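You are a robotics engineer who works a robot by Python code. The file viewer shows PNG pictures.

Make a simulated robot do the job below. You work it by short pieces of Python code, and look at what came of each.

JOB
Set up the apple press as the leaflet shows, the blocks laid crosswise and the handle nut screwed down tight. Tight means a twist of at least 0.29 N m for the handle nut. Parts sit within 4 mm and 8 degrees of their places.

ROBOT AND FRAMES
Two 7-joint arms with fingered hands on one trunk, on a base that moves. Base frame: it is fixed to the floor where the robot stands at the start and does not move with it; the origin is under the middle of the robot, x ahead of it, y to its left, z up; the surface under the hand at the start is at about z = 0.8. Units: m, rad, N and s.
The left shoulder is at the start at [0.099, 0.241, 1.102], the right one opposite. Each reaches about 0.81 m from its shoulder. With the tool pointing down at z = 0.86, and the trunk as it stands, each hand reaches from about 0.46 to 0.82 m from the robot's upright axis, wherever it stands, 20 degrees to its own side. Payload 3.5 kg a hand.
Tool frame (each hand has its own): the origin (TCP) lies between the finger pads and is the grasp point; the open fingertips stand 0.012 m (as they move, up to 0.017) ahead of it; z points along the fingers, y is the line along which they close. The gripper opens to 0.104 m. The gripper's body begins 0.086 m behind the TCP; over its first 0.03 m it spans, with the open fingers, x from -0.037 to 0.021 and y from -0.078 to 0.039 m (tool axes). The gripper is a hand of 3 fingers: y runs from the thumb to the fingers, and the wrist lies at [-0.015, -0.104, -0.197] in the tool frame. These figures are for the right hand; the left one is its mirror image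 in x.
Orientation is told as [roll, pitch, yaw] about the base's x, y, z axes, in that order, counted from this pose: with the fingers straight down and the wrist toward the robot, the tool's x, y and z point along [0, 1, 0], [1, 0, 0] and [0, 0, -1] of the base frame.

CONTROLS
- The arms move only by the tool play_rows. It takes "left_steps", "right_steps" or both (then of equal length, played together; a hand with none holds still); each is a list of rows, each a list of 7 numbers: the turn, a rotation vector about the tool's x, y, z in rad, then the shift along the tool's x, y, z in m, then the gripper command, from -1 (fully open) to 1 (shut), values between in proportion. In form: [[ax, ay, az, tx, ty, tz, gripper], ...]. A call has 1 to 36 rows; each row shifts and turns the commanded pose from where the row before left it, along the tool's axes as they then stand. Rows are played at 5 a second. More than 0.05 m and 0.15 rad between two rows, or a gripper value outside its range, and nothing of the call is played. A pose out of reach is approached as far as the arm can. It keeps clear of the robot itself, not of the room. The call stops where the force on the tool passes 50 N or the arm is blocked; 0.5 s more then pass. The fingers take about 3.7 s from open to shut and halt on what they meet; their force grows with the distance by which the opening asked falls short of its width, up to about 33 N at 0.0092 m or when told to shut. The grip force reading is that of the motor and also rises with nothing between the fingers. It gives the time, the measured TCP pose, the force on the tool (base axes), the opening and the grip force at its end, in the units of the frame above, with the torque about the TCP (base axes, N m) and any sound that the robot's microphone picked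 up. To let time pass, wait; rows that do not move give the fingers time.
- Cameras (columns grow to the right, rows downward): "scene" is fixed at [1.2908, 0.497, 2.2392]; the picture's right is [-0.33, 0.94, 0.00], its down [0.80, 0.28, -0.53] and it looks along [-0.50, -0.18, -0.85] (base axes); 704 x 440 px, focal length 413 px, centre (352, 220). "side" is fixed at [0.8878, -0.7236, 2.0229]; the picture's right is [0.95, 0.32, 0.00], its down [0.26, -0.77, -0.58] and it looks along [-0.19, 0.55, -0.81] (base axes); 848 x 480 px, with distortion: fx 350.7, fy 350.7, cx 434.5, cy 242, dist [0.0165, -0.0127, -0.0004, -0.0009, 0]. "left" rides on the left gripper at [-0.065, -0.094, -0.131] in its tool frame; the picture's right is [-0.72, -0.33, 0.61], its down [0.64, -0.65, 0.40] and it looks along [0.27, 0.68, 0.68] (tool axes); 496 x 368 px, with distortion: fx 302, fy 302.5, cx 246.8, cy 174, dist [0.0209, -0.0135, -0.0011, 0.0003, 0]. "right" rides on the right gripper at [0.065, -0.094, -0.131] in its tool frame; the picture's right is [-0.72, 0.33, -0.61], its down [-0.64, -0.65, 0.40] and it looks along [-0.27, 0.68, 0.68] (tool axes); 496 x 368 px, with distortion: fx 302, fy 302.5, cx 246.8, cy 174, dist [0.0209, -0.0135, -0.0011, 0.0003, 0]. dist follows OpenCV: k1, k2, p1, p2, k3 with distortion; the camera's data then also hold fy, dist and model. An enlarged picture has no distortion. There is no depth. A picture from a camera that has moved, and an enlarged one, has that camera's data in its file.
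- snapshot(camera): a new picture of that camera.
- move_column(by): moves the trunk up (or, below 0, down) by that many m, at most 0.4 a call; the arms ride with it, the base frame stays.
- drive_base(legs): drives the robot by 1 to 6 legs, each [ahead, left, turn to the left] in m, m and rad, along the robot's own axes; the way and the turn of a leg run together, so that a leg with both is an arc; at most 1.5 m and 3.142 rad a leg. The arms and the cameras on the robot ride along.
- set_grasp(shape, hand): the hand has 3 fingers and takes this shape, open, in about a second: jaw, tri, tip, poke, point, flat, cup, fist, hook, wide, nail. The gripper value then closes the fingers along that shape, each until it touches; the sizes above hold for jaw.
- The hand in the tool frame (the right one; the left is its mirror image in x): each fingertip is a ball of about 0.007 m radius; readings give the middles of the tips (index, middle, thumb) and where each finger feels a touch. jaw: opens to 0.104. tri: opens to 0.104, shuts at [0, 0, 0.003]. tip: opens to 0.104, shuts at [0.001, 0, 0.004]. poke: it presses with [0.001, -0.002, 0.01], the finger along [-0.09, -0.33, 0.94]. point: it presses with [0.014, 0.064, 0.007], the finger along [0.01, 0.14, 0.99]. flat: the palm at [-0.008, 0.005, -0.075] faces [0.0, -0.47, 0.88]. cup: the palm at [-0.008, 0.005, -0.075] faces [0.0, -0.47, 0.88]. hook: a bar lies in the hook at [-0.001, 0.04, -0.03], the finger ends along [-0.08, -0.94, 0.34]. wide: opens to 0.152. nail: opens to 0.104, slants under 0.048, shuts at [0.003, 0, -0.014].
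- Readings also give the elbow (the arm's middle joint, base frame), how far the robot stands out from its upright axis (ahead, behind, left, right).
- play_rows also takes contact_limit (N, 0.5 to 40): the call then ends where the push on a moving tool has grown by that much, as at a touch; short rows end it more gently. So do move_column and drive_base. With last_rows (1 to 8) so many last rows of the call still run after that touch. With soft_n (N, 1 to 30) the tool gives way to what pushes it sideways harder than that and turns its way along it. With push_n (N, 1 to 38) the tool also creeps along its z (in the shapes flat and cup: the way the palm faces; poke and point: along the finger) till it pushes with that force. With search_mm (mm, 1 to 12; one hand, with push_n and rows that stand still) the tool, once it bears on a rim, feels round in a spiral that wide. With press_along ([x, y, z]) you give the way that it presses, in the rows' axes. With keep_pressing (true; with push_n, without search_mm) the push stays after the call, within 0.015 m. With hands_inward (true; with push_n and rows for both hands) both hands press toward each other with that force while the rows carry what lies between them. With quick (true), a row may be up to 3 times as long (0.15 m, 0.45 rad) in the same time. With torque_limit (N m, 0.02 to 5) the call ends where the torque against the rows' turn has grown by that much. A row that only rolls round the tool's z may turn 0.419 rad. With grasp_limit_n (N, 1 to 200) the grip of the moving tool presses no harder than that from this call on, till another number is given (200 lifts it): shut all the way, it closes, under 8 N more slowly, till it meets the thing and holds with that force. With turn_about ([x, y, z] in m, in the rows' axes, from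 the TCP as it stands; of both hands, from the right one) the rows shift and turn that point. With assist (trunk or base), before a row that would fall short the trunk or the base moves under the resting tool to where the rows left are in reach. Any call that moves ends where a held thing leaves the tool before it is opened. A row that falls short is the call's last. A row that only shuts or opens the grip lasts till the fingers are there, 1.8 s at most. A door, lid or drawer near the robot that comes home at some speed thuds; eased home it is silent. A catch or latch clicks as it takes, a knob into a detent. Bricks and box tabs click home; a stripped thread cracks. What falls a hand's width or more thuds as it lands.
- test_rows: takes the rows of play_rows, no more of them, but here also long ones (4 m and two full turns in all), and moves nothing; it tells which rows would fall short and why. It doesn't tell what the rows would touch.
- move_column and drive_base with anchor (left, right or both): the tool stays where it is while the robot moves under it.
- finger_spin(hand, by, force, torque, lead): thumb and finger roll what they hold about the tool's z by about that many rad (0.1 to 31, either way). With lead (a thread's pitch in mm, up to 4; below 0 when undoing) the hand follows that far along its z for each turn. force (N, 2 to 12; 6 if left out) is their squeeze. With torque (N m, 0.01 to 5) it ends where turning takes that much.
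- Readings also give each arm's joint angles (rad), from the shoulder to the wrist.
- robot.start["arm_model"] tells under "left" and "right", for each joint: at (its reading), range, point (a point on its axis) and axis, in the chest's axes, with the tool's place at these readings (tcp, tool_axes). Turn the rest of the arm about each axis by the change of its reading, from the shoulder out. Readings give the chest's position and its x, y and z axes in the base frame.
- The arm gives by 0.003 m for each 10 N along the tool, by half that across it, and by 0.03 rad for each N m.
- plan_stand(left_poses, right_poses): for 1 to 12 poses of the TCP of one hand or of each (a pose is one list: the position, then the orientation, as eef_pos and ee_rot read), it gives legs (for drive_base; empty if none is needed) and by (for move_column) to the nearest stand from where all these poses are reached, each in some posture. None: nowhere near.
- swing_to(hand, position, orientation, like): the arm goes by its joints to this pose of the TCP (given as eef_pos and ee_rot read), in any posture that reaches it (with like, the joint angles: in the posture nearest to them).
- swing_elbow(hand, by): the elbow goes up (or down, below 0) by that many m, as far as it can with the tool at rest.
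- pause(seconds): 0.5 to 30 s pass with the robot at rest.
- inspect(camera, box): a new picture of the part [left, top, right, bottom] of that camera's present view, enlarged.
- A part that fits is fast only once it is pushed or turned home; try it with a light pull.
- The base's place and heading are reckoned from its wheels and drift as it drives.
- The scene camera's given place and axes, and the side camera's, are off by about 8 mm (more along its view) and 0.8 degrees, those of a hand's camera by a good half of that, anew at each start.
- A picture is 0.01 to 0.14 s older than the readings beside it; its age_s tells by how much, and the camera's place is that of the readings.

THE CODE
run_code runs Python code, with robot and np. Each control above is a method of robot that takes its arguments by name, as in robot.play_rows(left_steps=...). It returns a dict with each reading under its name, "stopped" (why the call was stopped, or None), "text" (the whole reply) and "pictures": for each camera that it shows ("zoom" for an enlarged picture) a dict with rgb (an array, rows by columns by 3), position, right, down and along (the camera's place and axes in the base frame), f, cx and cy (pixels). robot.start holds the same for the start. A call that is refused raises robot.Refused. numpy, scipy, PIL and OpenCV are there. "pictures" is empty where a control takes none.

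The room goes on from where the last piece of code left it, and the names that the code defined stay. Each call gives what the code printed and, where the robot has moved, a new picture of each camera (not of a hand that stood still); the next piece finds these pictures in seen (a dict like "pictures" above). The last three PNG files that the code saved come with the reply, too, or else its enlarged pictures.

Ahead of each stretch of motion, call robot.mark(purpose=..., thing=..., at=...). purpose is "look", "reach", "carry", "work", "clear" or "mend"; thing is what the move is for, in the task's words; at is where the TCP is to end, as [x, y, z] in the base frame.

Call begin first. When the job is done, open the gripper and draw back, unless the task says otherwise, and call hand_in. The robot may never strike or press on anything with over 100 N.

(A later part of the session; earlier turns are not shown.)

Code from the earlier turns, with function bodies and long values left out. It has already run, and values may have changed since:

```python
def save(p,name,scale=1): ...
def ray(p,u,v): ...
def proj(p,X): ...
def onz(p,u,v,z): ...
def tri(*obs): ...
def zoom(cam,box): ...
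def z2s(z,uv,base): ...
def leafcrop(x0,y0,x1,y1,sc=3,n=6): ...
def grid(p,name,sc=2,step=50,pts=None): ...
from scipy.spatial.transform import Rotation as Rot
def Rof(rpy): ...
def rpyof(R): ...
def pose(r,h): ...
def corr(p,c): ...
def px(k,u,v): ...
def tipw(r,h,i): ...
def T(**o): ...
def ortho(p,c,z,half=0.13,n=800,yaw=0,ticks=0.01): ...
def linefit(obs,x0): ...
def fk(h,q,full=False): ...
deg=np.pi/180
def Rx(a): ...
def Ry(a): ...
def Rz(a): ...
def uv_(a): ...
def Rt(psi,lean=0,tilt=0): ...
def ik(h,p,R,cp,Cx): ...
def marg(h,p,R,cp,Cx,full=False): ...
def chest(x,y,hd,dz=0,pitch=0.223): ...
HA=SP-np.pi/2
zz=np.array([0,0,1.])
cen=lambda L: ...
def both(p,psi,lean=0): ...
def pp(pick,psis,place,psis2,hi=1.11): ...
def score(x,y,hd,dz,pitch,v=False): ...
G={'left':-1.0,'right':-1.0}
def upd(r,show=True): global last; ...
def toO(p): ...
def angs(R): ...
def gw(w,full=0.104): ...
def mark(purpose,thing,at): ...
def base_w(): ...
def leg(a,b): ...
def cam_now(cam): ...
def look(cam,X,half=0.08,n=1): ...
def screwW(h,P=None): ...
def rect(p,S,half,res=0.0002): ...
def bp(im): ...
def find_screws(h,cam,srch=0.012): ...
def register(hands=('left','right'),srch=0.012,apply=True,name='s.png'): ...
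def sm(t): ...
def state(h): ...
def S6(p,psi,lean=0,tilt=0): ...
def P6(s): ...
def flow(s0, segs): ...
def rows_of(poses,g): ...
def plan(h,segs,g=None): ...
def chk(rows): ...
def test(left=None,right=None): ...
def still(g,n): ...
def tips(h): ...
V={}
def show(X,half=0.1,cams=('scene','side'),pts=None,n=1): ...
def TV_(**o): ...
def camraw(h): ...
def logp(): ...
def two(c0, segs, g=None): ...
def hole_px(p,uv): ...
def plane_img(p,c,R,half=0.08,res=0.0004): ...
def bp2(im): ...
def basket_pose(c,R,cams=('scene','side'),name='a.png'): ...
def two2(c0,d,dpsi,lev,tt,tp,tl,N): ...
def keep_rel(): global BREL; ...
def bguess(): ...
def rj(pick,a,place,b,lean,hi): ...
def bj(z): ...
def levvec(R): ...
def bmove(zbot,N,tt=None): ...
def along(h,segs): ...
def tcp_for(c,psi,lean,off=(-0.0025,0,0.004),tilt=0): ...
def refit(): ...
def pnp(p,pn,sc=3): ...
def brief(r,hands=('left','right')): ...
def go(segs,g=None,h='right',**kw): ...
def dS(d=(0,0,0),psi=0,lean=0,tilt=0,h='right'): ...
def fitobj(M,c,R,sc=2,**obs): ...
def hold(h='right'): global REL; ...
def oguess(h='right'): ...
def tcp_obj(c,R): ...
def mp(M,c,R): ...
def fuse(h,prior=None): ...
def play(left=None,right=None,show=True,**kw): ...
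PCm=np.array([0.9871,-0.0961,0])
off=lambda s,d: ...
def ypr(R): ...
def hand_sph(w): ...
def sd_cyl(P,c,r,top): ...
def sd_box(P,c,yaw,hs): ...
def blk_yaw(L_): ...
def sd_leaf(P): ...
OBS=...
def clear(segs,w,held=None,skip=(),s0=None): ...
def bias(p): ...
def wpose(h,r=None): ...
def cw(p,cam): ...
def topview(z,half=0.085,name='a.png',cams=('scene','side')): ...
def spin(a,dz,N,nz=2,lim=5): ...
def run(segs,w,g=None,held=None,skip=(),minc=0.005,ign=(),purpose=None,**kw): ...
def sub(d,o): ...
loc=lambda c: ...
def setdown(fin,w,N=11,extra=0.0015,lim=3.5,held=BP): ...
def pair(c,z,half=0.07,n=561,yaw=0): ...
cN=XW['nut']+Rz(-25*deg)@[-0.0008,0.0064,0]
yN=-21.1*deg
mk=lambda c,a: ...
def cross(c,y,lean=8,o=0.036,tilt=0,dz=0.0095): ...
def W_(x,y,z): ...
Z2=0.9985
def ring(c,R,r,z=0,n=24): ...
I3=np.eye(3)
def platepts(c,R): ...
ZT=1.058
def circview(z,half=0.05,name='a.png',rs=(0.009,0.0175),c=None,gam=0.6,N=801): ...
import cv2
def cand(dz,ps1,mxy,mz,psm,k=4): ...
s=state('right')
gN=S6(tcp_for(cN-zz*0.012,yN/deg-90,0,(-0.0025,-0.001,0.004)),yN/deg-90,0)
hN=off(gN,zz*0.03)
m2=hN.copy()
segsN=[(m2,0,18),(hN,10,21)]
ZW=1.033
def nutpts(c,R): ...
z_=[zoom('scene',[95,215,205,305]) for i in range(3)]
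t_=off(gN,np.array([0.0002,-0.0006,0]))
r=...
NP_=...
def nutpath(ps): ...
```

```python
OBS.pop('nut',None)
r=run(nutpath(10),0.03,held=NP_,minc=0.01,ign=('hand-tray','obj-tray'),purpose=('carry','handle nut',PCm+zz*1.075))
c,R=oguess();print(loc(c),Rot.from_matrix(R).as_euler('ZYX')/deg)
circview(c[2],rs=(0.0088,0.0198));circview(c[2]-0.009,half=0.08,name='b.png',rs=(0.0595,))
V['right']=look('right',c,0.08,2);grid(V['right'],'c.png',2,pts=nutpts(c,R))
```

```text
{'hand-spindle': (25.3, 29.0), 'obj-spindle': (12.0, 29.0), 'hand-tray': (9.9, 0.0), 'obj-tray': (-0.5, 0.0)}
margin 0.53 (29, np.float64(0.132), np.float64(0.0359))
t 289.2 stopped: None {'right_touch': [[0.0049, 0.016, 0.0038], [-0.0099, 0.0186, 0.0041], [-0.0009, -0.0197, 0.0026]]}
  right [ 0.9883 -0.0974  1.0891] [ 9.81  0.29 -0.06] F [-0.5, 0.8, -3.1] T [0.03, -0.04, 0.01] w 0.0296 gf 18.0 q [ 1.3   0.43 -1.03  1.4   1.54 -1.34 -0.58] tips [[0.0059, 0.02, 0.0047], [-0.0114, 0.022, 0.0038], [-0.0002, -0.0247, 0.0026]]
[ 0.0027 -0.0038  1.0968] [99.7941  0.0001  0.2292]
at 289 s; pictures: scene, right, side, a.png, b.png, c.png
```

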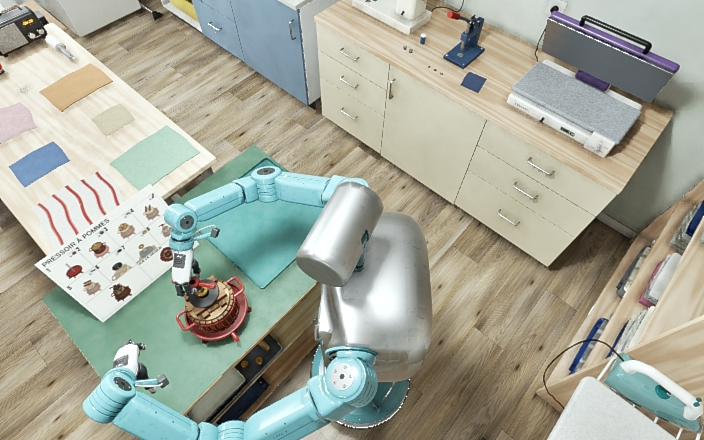

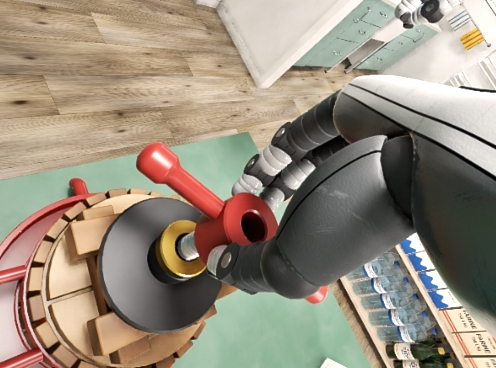

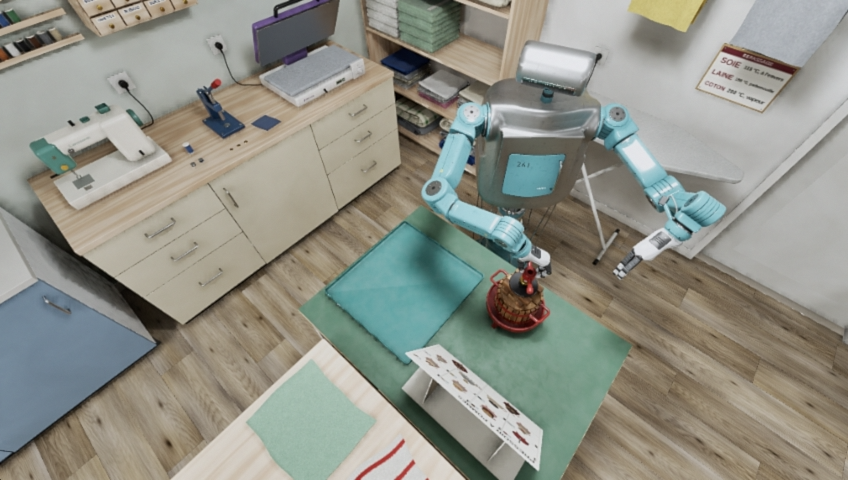

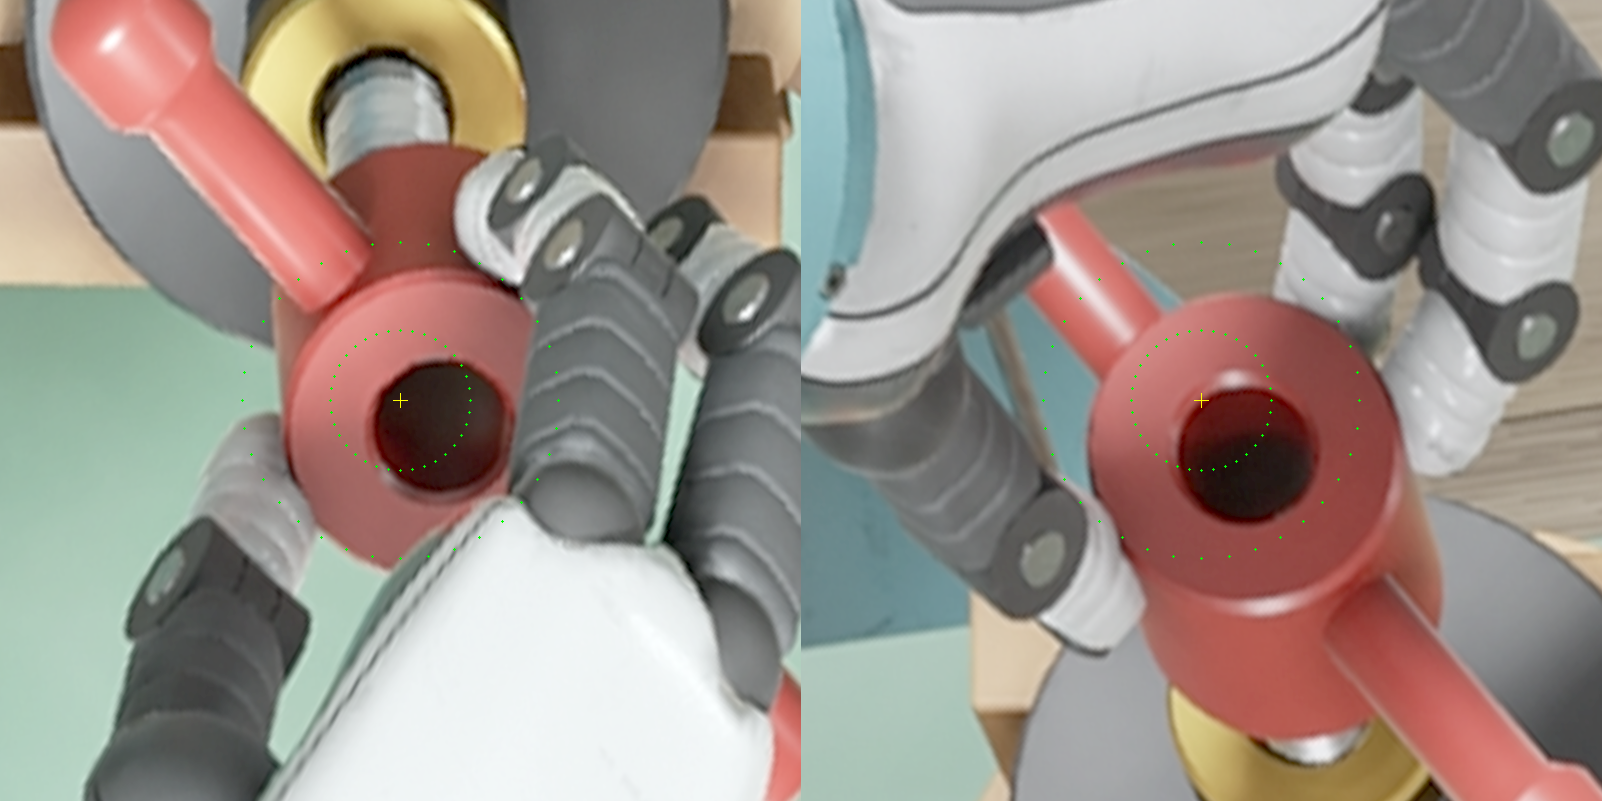

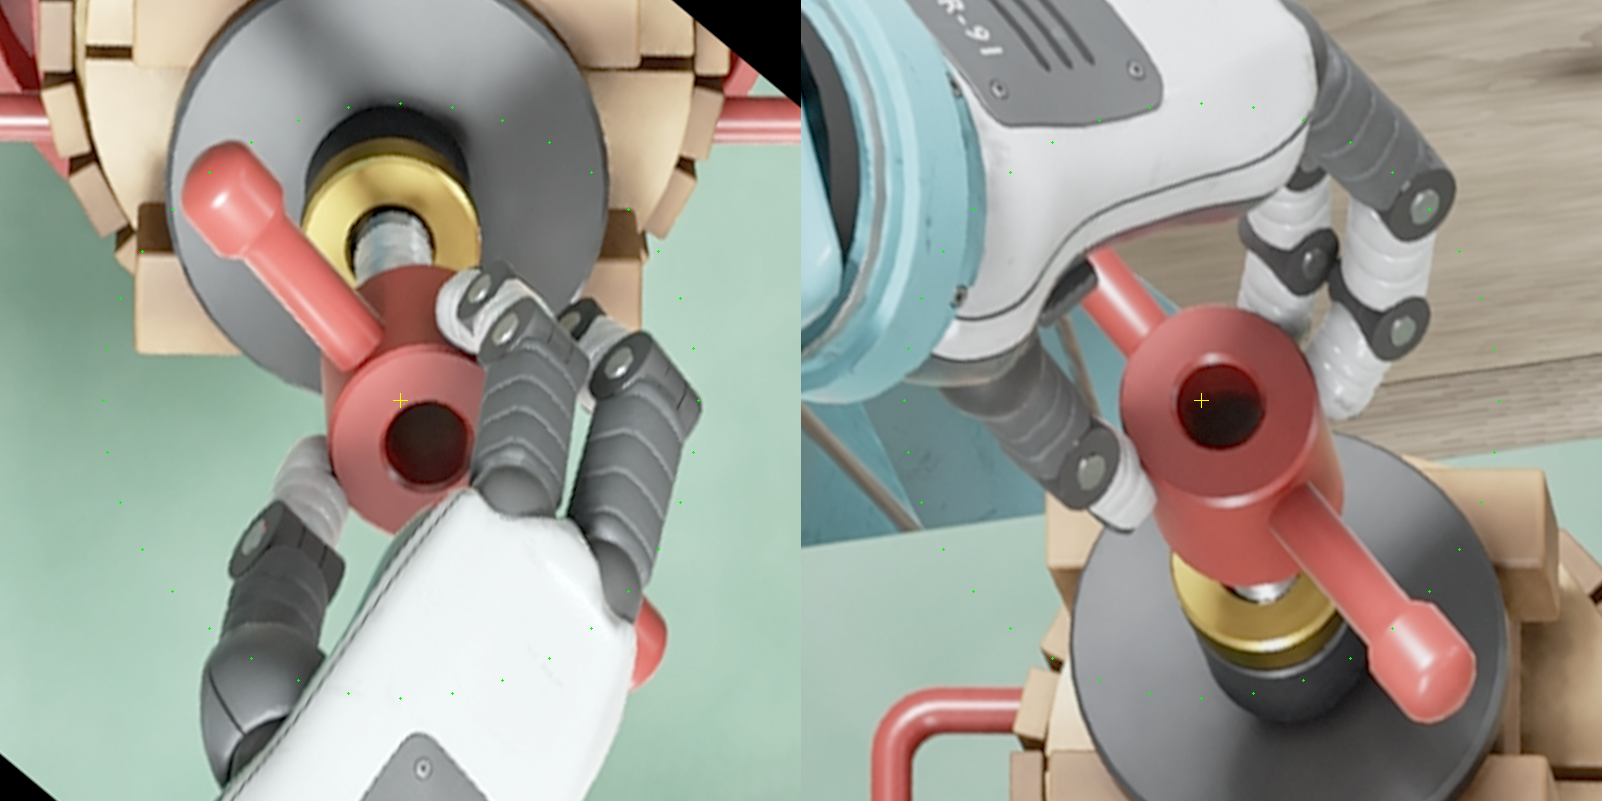

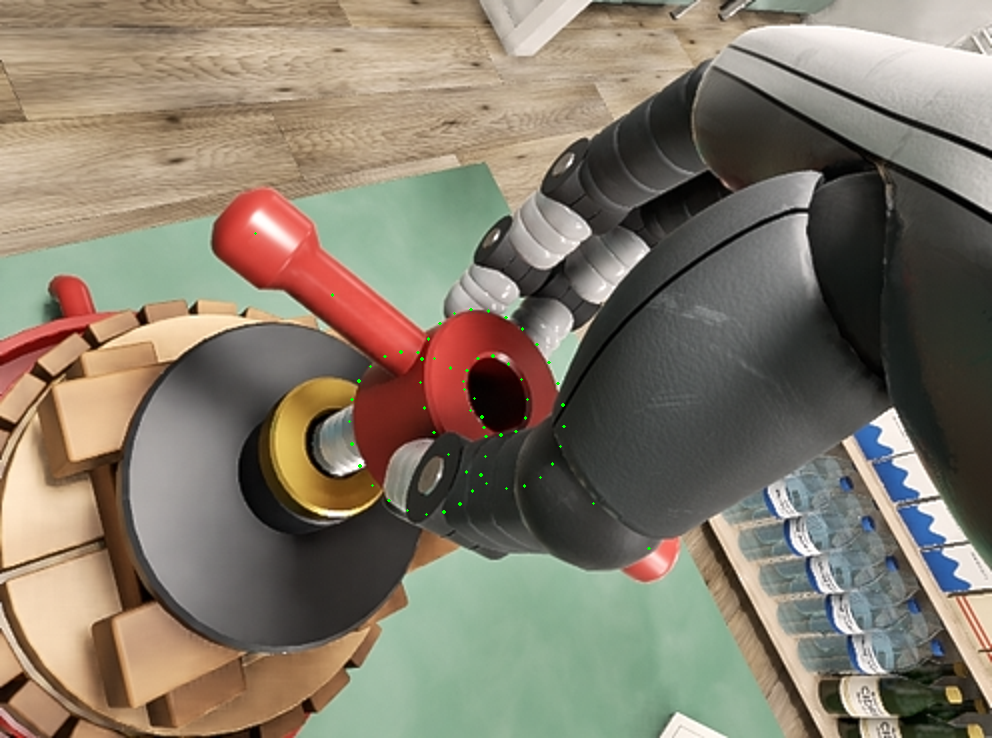

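```python
oc=W_(0.00505,-0.0049,1.095);oR=Rz(HA+130*deg)@Ry(-1.5*deg);hold();print(REL[0])
RN=Rz(HA+130*deg)
t_=tcp_obj(PCm+zz*(ZT+0.029+0.002),RN)
r=go([(t_,0,4)])
zc=ZT+0.031
circview(zc,rs=(0.0088,0.0198));circview(zc-0.009,half=0.08,name='b.png',rs=(0.0605,));circview(zc-0.029,name='c.png',rs=(0.0198,))
```

```text
[-0.0055 -0.0002 -0.0059]
t 290.4 stopped: None {'right_touch': [[0.0048, 0.0158, 0.0032], [-0.0082, 0.0173, 0.0039], [0.0003, -0.02, 0.0036]]}
  right [ 0.9865 -0.0899  1.0826] [ 9.81 -1.2  -0.06] F [-0.2, -0.5, -2.2] T [0.03, -0.02, 0.03] w 0.0293 gf 18.5 q [ 1.28  0.46 -1.04  1.47  1.51 -1.31 -0.55] tips [[0.0059, 0.02, 0.0047], [-0.0101, 0.0214, 0.0034], [0.0012, -0.0252, 0.0029]]
at 290 s; pictures: scene, right, side, a.png, b.png, c.png
```

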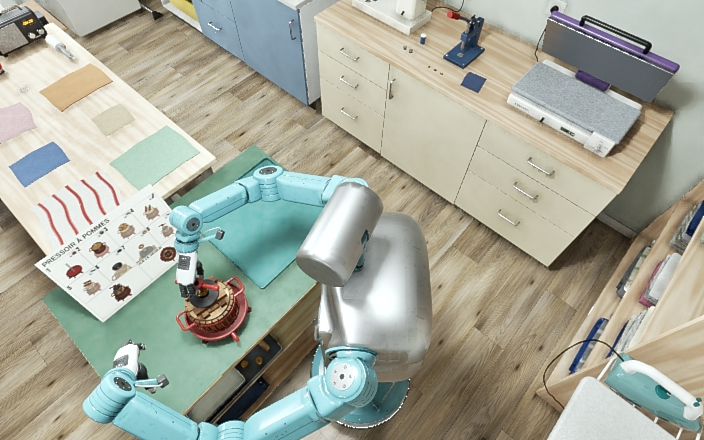

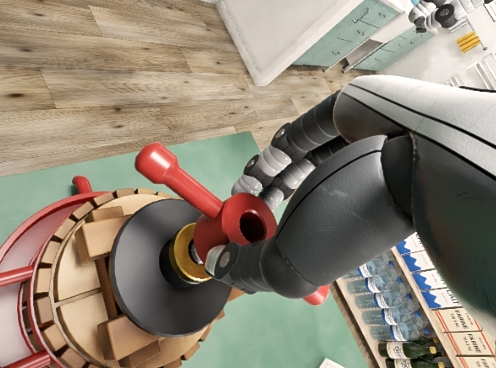

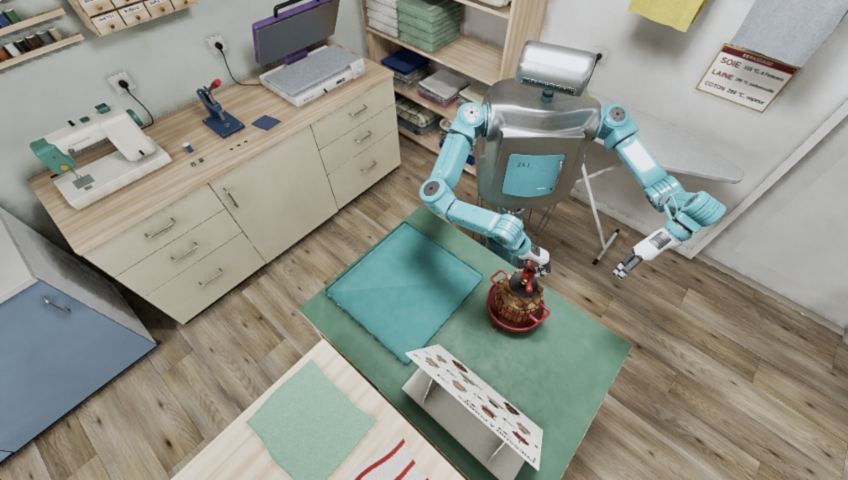

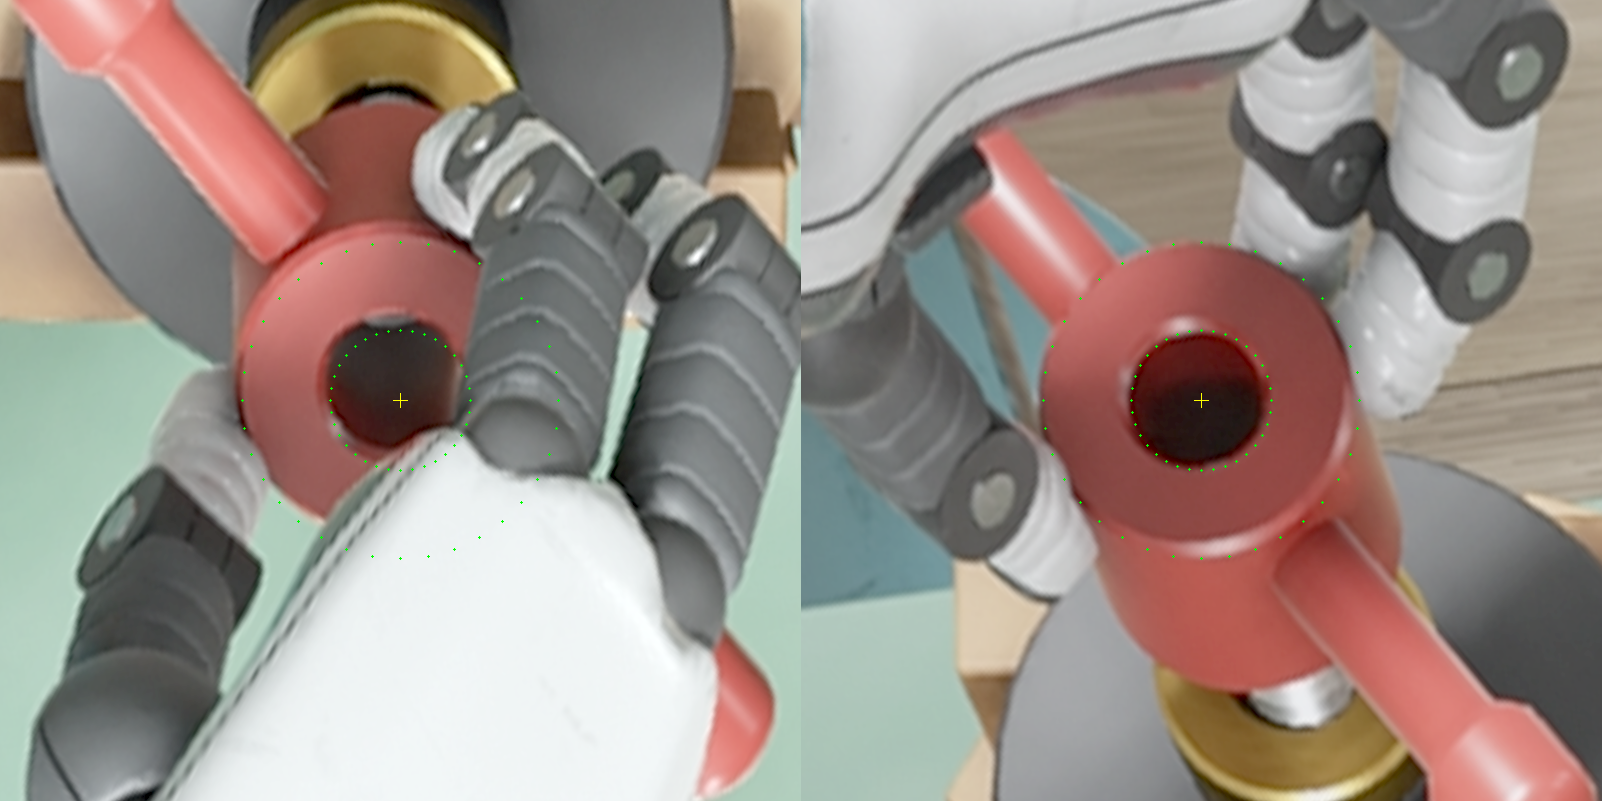

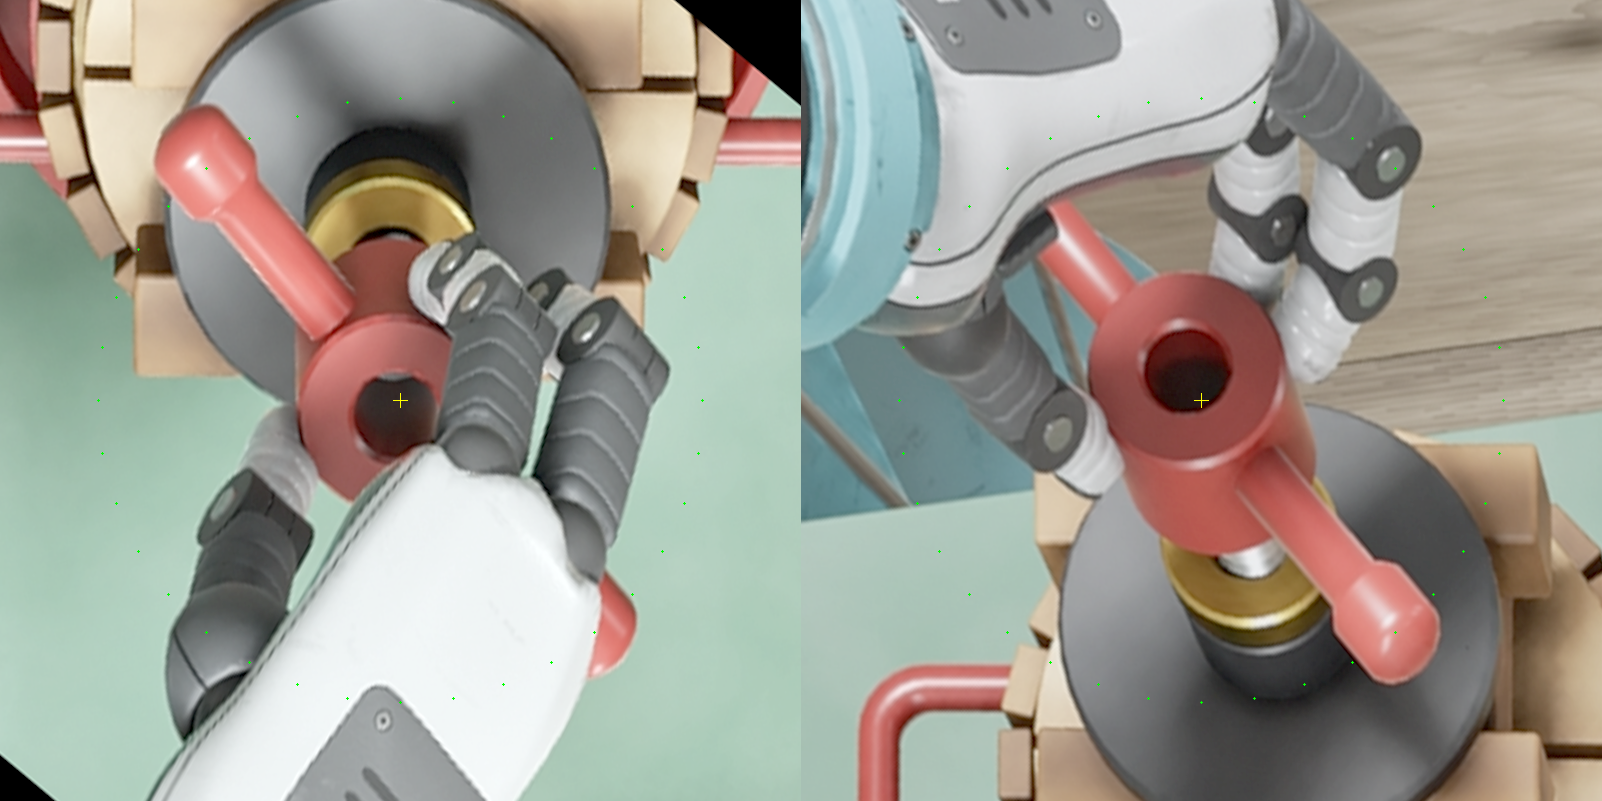

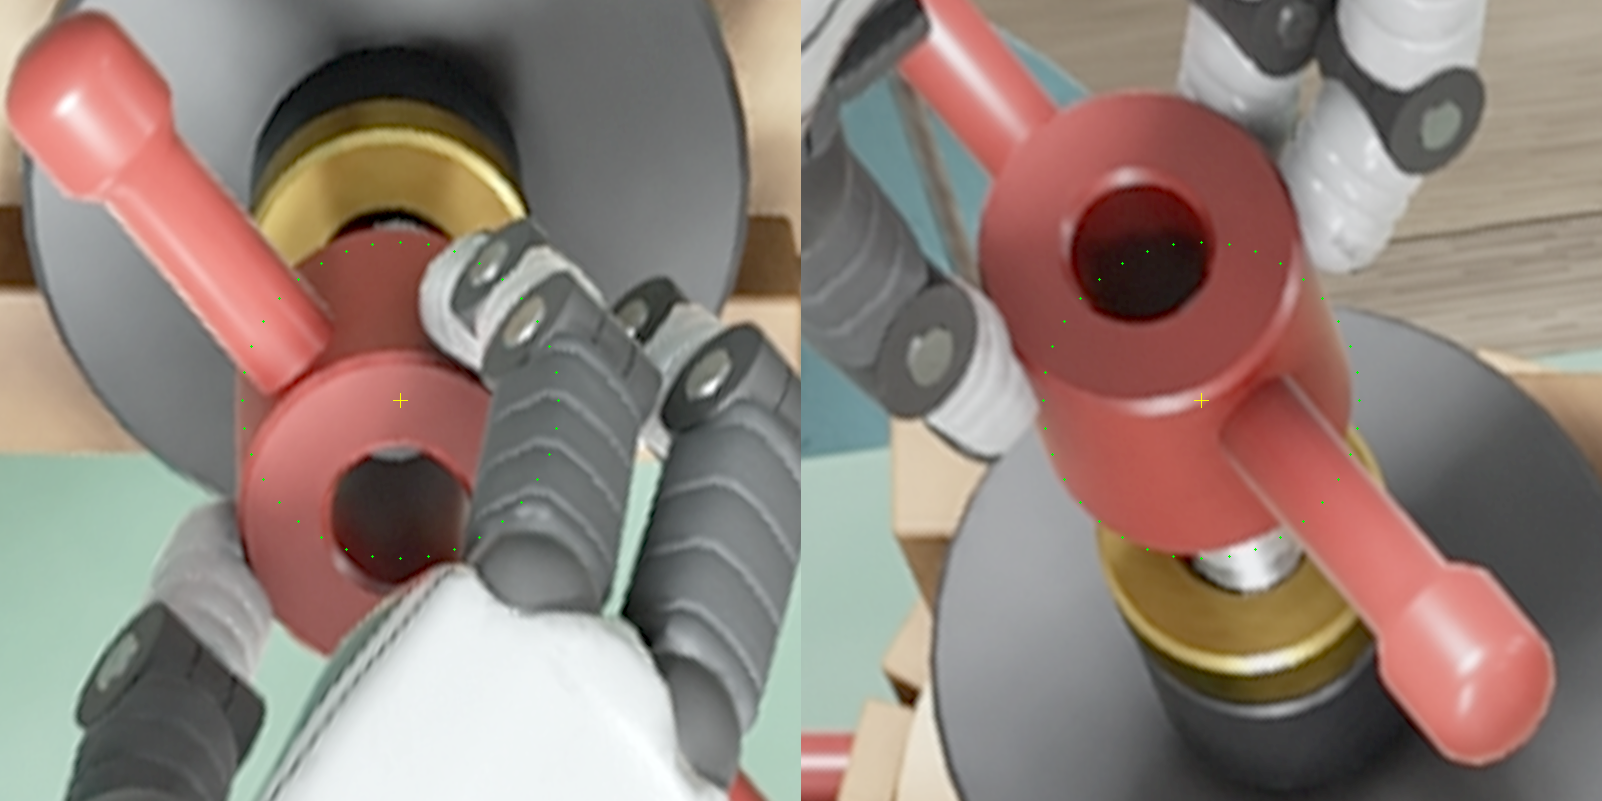

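```python
oc=W_(-0.0008,0.00125,zc-0.0011);oR=RN;hold();print(REL[0])
s=state('right');d=Rz(HA)@np.array([0.0008,-0.00125,0])
r=go([(off(s,d),0,2),(off(s,d-zz*0.014),0,9)],contact_limit=4)
c,R=oguess();print(loc(c))
circview(c[2],rs=(0.0088,0.0198));V['left']=look('left',PCm+zz*1.055,0.04,3);grid(V['left'],'b.png',2)
```

```text
[-0.0049 -0.0003 -0.0052]
t 292.5 stopped: stopped in row 8 (right hand): the force on the tool changed by as much as was asked; the commanded pose now lies on the row's line, as far along as the tool got {'right_touch': [[0.0045, 0.0156, 0.0043], [-0.0086, 0.0168, 0.0038], [-0.0005, -0.0206, 0.003]]}
  right [ 0.9864 -0.091   1.0745] [ 9.81 -1.2  -0.06] F [1.1, 0.1, -2.4] T [0.0, 0.03, -0.03] w 0.0292 gf 17.9 q [ 1.26  0.46 -1.04  1.46  1.5  -1.3  -0.56] tips [[0.0059, 0.02, 0.0047], [-0.0111, 0.0221, 0.0041], [0.0012, -0.0252, 0.0029]]
[-0.0004  0.0002  1.0798]
at 293 s; pictures: scene, right, side, a.png, b.png
```

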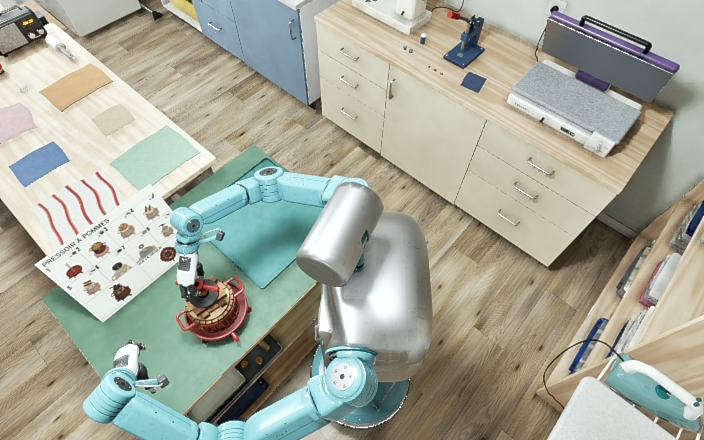

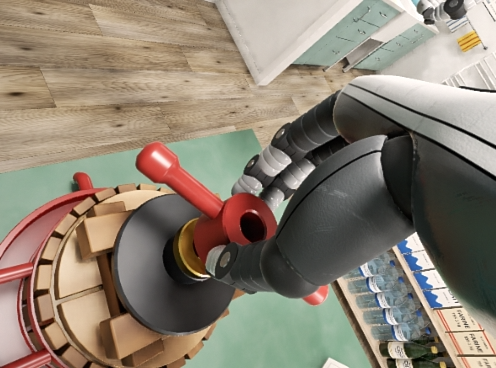

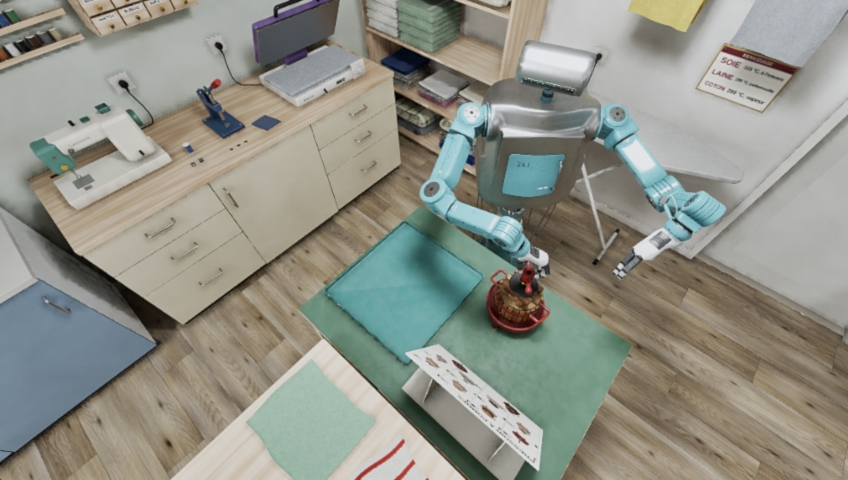

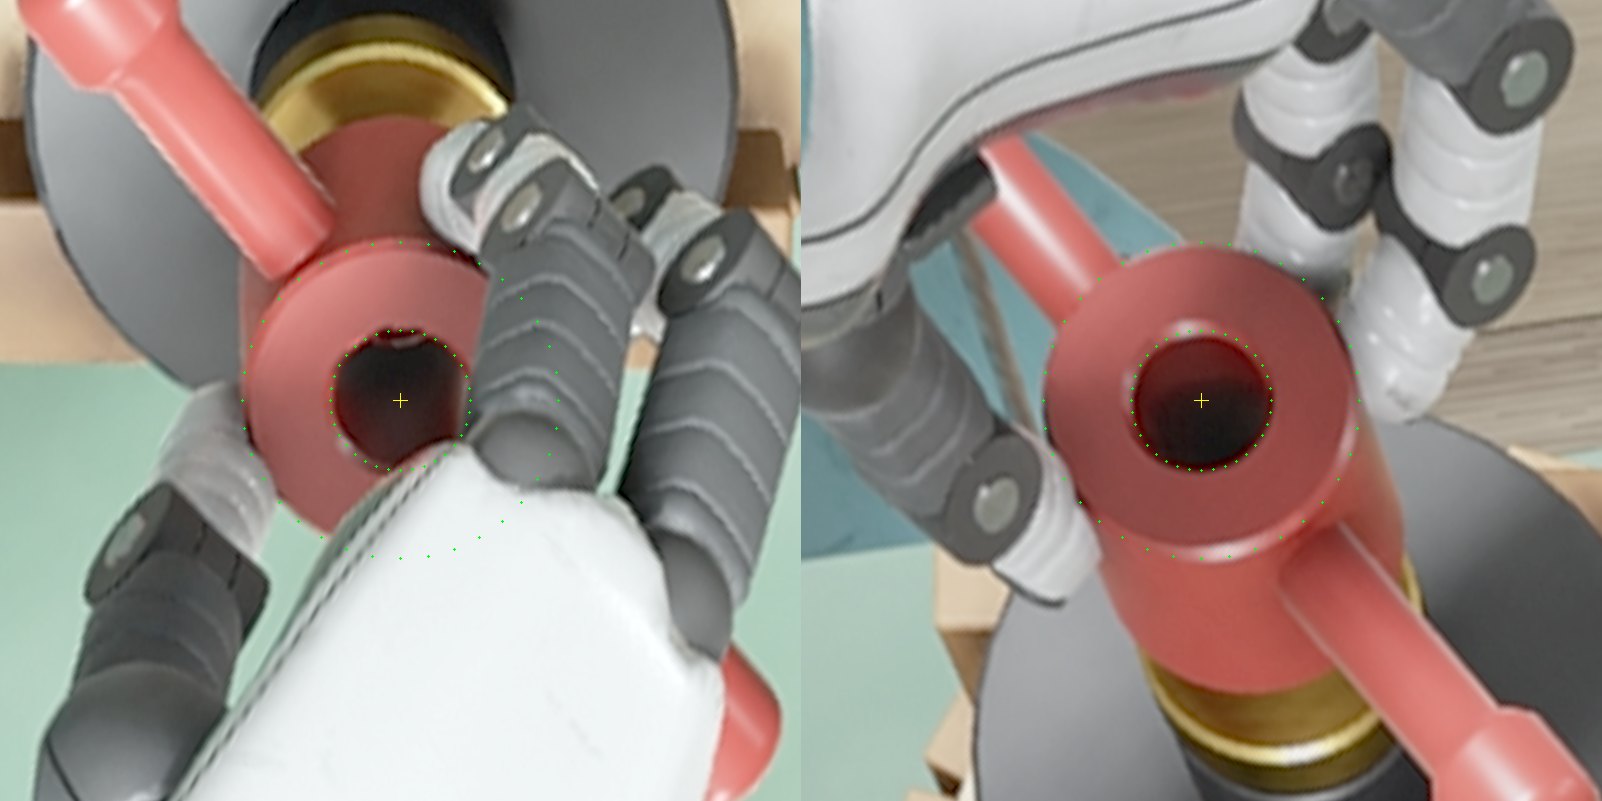

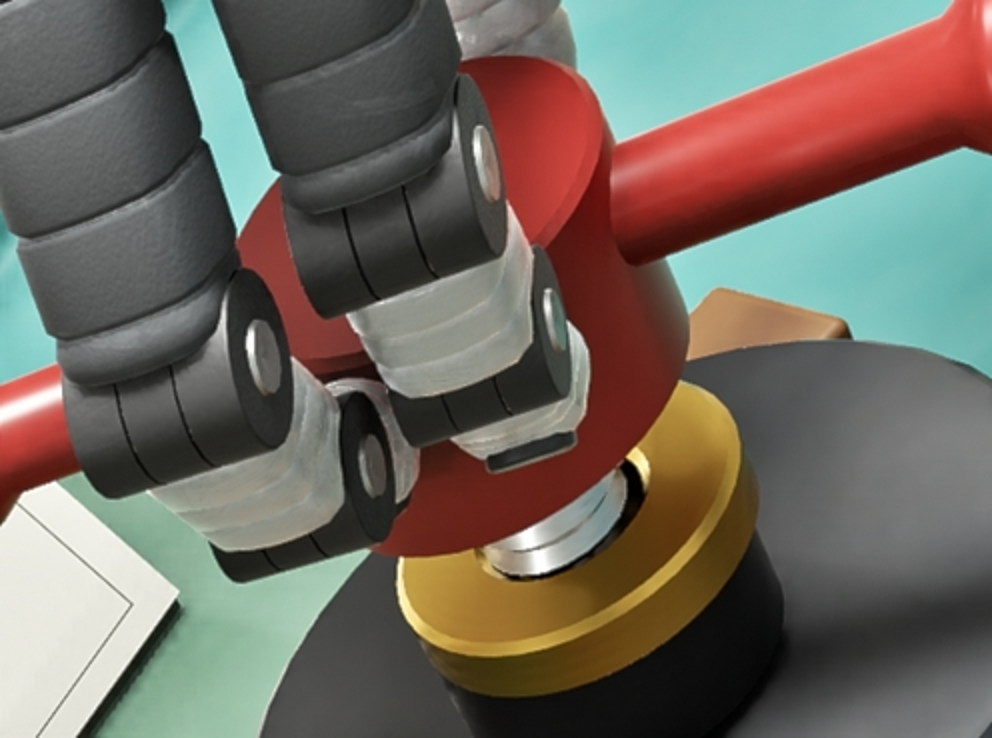

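```python
def turnrows(a_deg,N,axis_tool,g,ease=3,dz=0):
    p,R=wpose('right');C=p+R@np.array(axis_tool)
    w=np.array([min(1,(k+.5)/ease,(N-k-.5)/ease) for k in range(N)]);f=np.r_[0,np.cumsum(w)/w.sum()]
    return rows_of([(C+Rz(a_deg*deg*x)@(p-C)+zz*dz*x,Rz(a_deg*deg*x)@R) for x in f],g)
AX=(-0.0043,-0.0008,0.004)
Rr=turnrows(-155,22,AX,1);print(chk(Rr),robot.test_rows(right_steps=Rr)['text'])
mark('work','handle nut',state('right')[:3]-zz*0.002)
r=play(right=Rr,push_n=3,torque_limit=0.25)
print(r['text'][-400:])
c,R=oguess();print(loc(c),Rot.from_matrix(R).as_euler('ZYX')/deg)
circview(c[2]-0.009,half=0.08,rs=(0.0605,));V['left']=look('left',PCm+zz*1.055,0.06,3);grid(V['left'],'b.png',2)
V['right']=look('right',c,0.08,2);grid(V['right'],'c.png',2,pts=nutpts(c,R))
```

```text
(22, np.float64(0.142), np.float64(0.0006)) every row is in reach
right fingertips at the last pose, as now bent (base frame): [[0.967, -0.126, 1.069], [0.956, -0.113, 1.069], [1.002, -0.096, 1.07]]
t 297.3 stopped: None {'right_touch': [[0.0058, 0.0165, 0.0034], [-0.0095, 0.0172, 0.0045], [-0.0005, -0.0216, 0.0028]]}
  right [ 0.9871 -0.0996  1.0724] [-145.75   -1.09   -0.06] F [2.2, -1.6, -0.4] T [0.03, -0.02, 0.07] w 0.0292 gf 18.0 q [ 1.61 -0.01 -1.6   1.14  1.13 -2.03  2.36] tips [[0.0059, 0.02, 0.0047], [-0.0111, 0.0221, 0.0041], [0.0012, -0.0252, 0.0029]]
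02, 1.143, 1.129, -2.03, 2.358]
right_elbow: [0.7897, 0.0125, 1.2826]
right joints allow a turn about the tool's z of: [0.698, -3.665]
trunk travel left (down, up): [-0.386, 0.368]
robot x, y, heading: [0.8757, 0.4055, -1.255]
stands out: [0.608, 0.24, 0.451, 0.294]
chest position: [0.8834, 0.382, 1.2919]
chest axes: [[0.3138, -0.947, -0.0692], [0.9492, 0.3145, -0.0001], [0.0219, -0.0657, 0.9976]]
[-0.0024 -0.0007  1.0778] [-55.2579  -0.1146  -0.001 ]
at 297 s; pictures: scene, right, side, a.png, b.png, c.png
```

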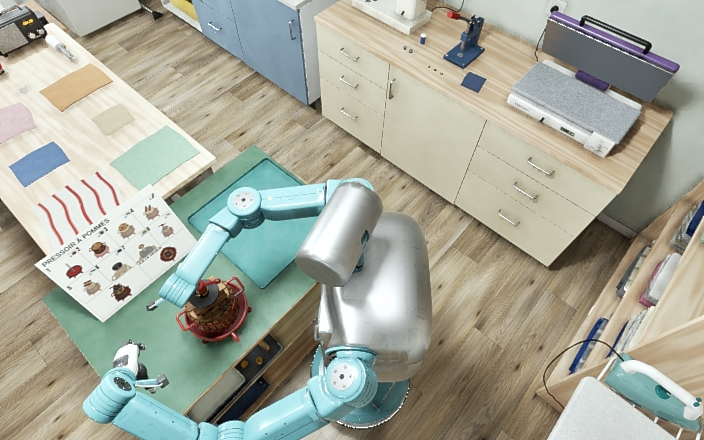

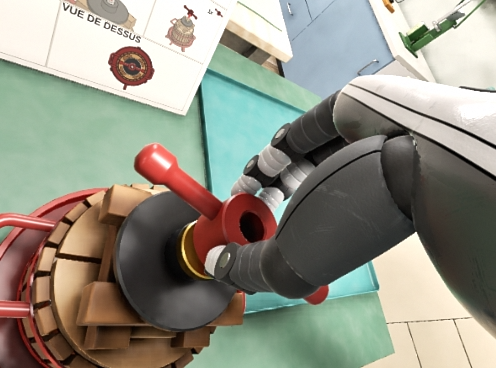

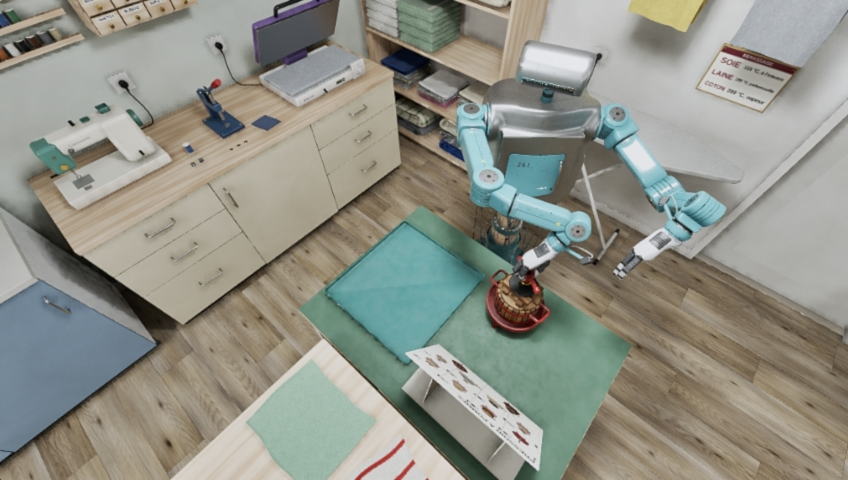

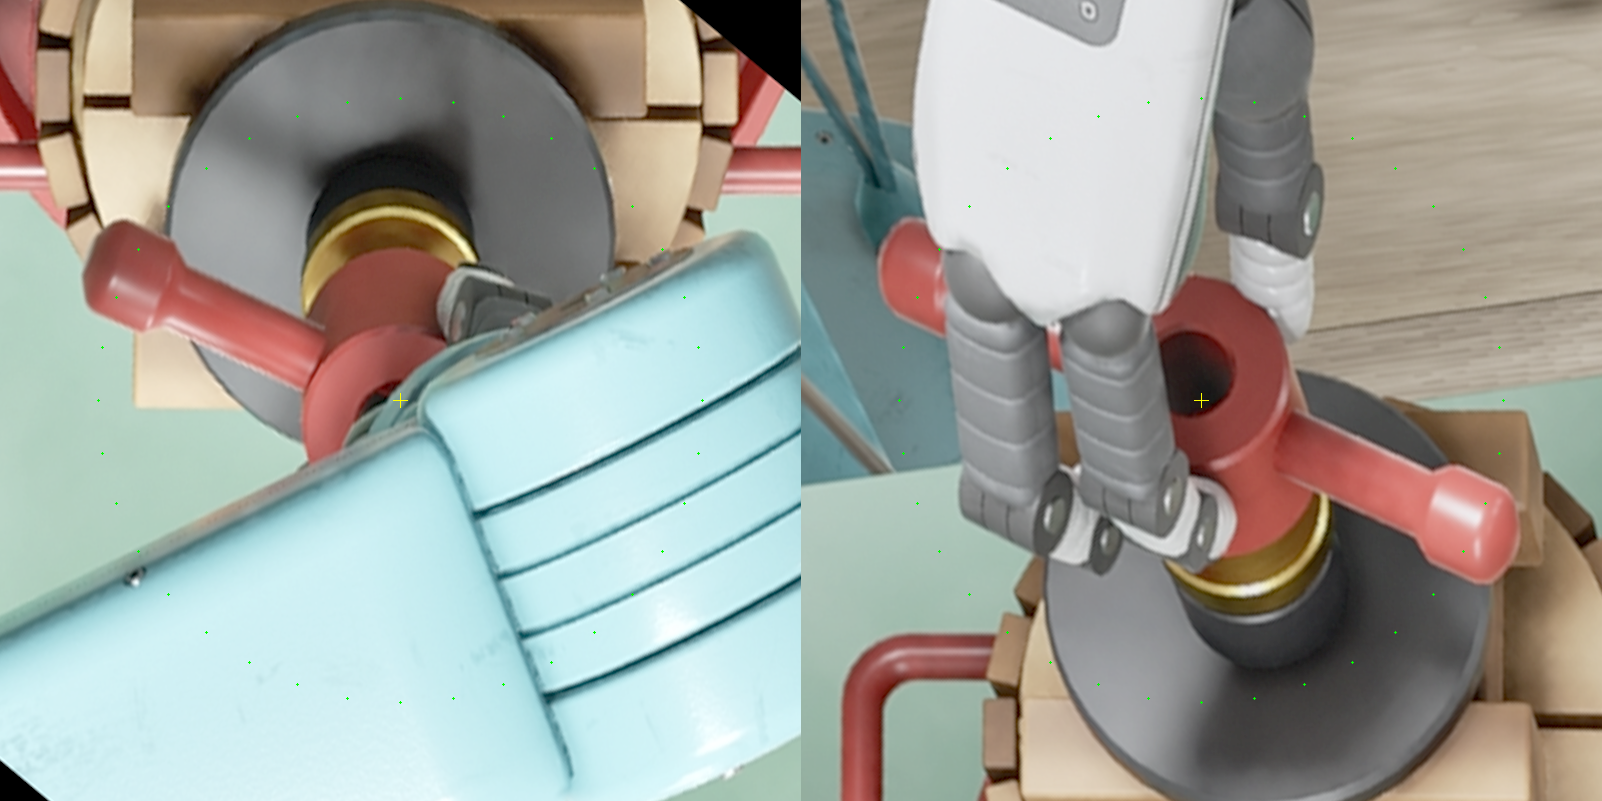

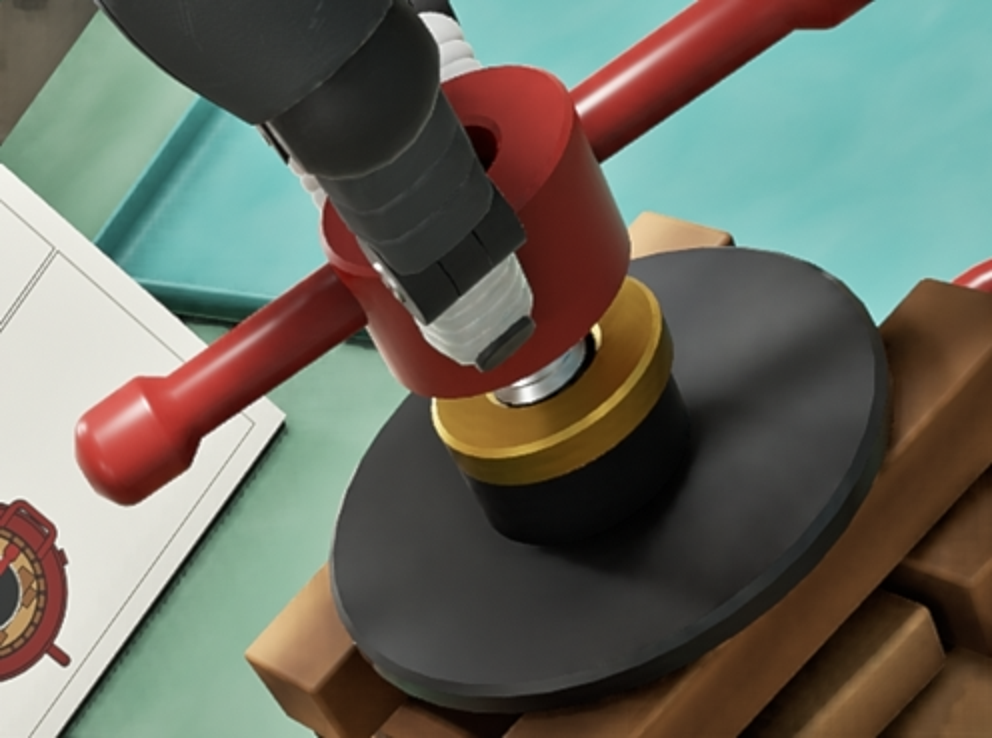

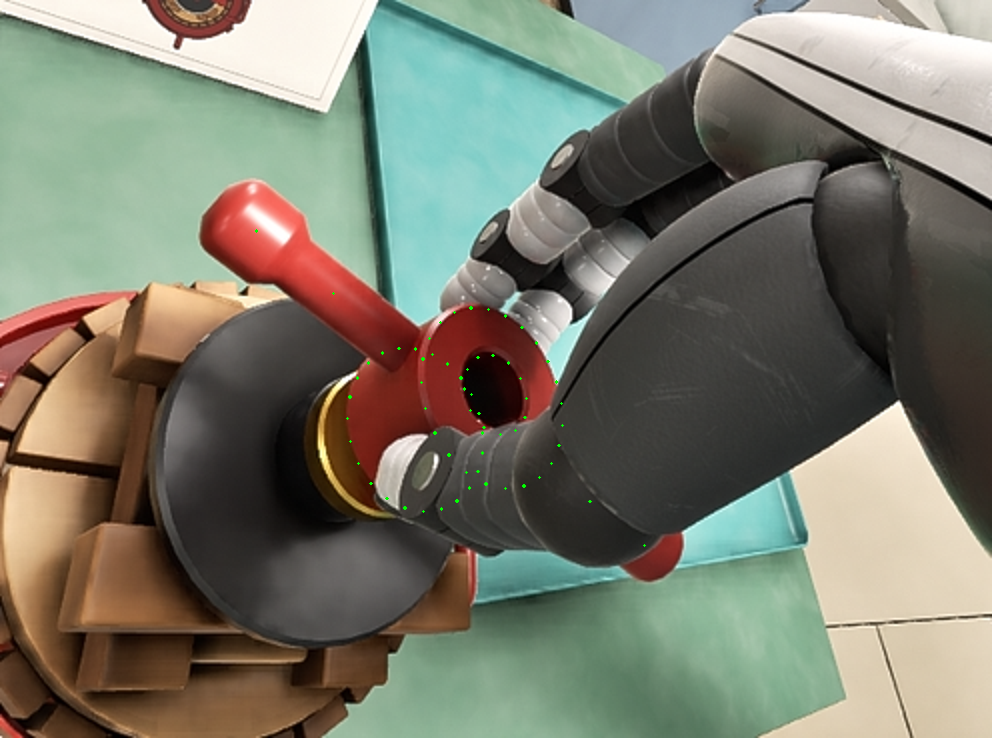

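```python
Lref=V['left']['rgb'].copy()
r=play(right=[[0,0,0,0,0,-0.001,1]]*3+still(1,2),contact_limit=6)
V['left']=look('left',PCm+zz*1.055,0.06,3);grid(V['left'],'b.png',2)
```

```text
t 298.9 stopped: stopped in row 5 (right hand): the force on the tool changed by as much as was asked; the commanded pose now lies on the row's line, as far along as the tool got {'left_mean force': [-0.18, 0.04, 0.09], 'right_mean force': [1.9, -2.63, -7.94], 'right_touch': [[0.0055, 0.0155, 0.0041], [-0.009, 0.0168, 0.0043], [0.0, -0.0195, 0.0039]]}
  right [ 0.987  -0.0997  1.0729] [-145.52   -1.09   -0.06] F [3.0, -3.9, -4.4] T [-0.08, 0.01, 0.06] w 0.0292 gf 17.7 q [ 1.68 -0.02 -1.71  1.15  1.25 -1.96  2.39] tips [[0.0059, 0.02, 0.0047], [-0.0111, 0.0221, 0.0041], [0.0012, -0.0252, 0.0029]]
at 299 s; pictures: scene, side, b.png
```

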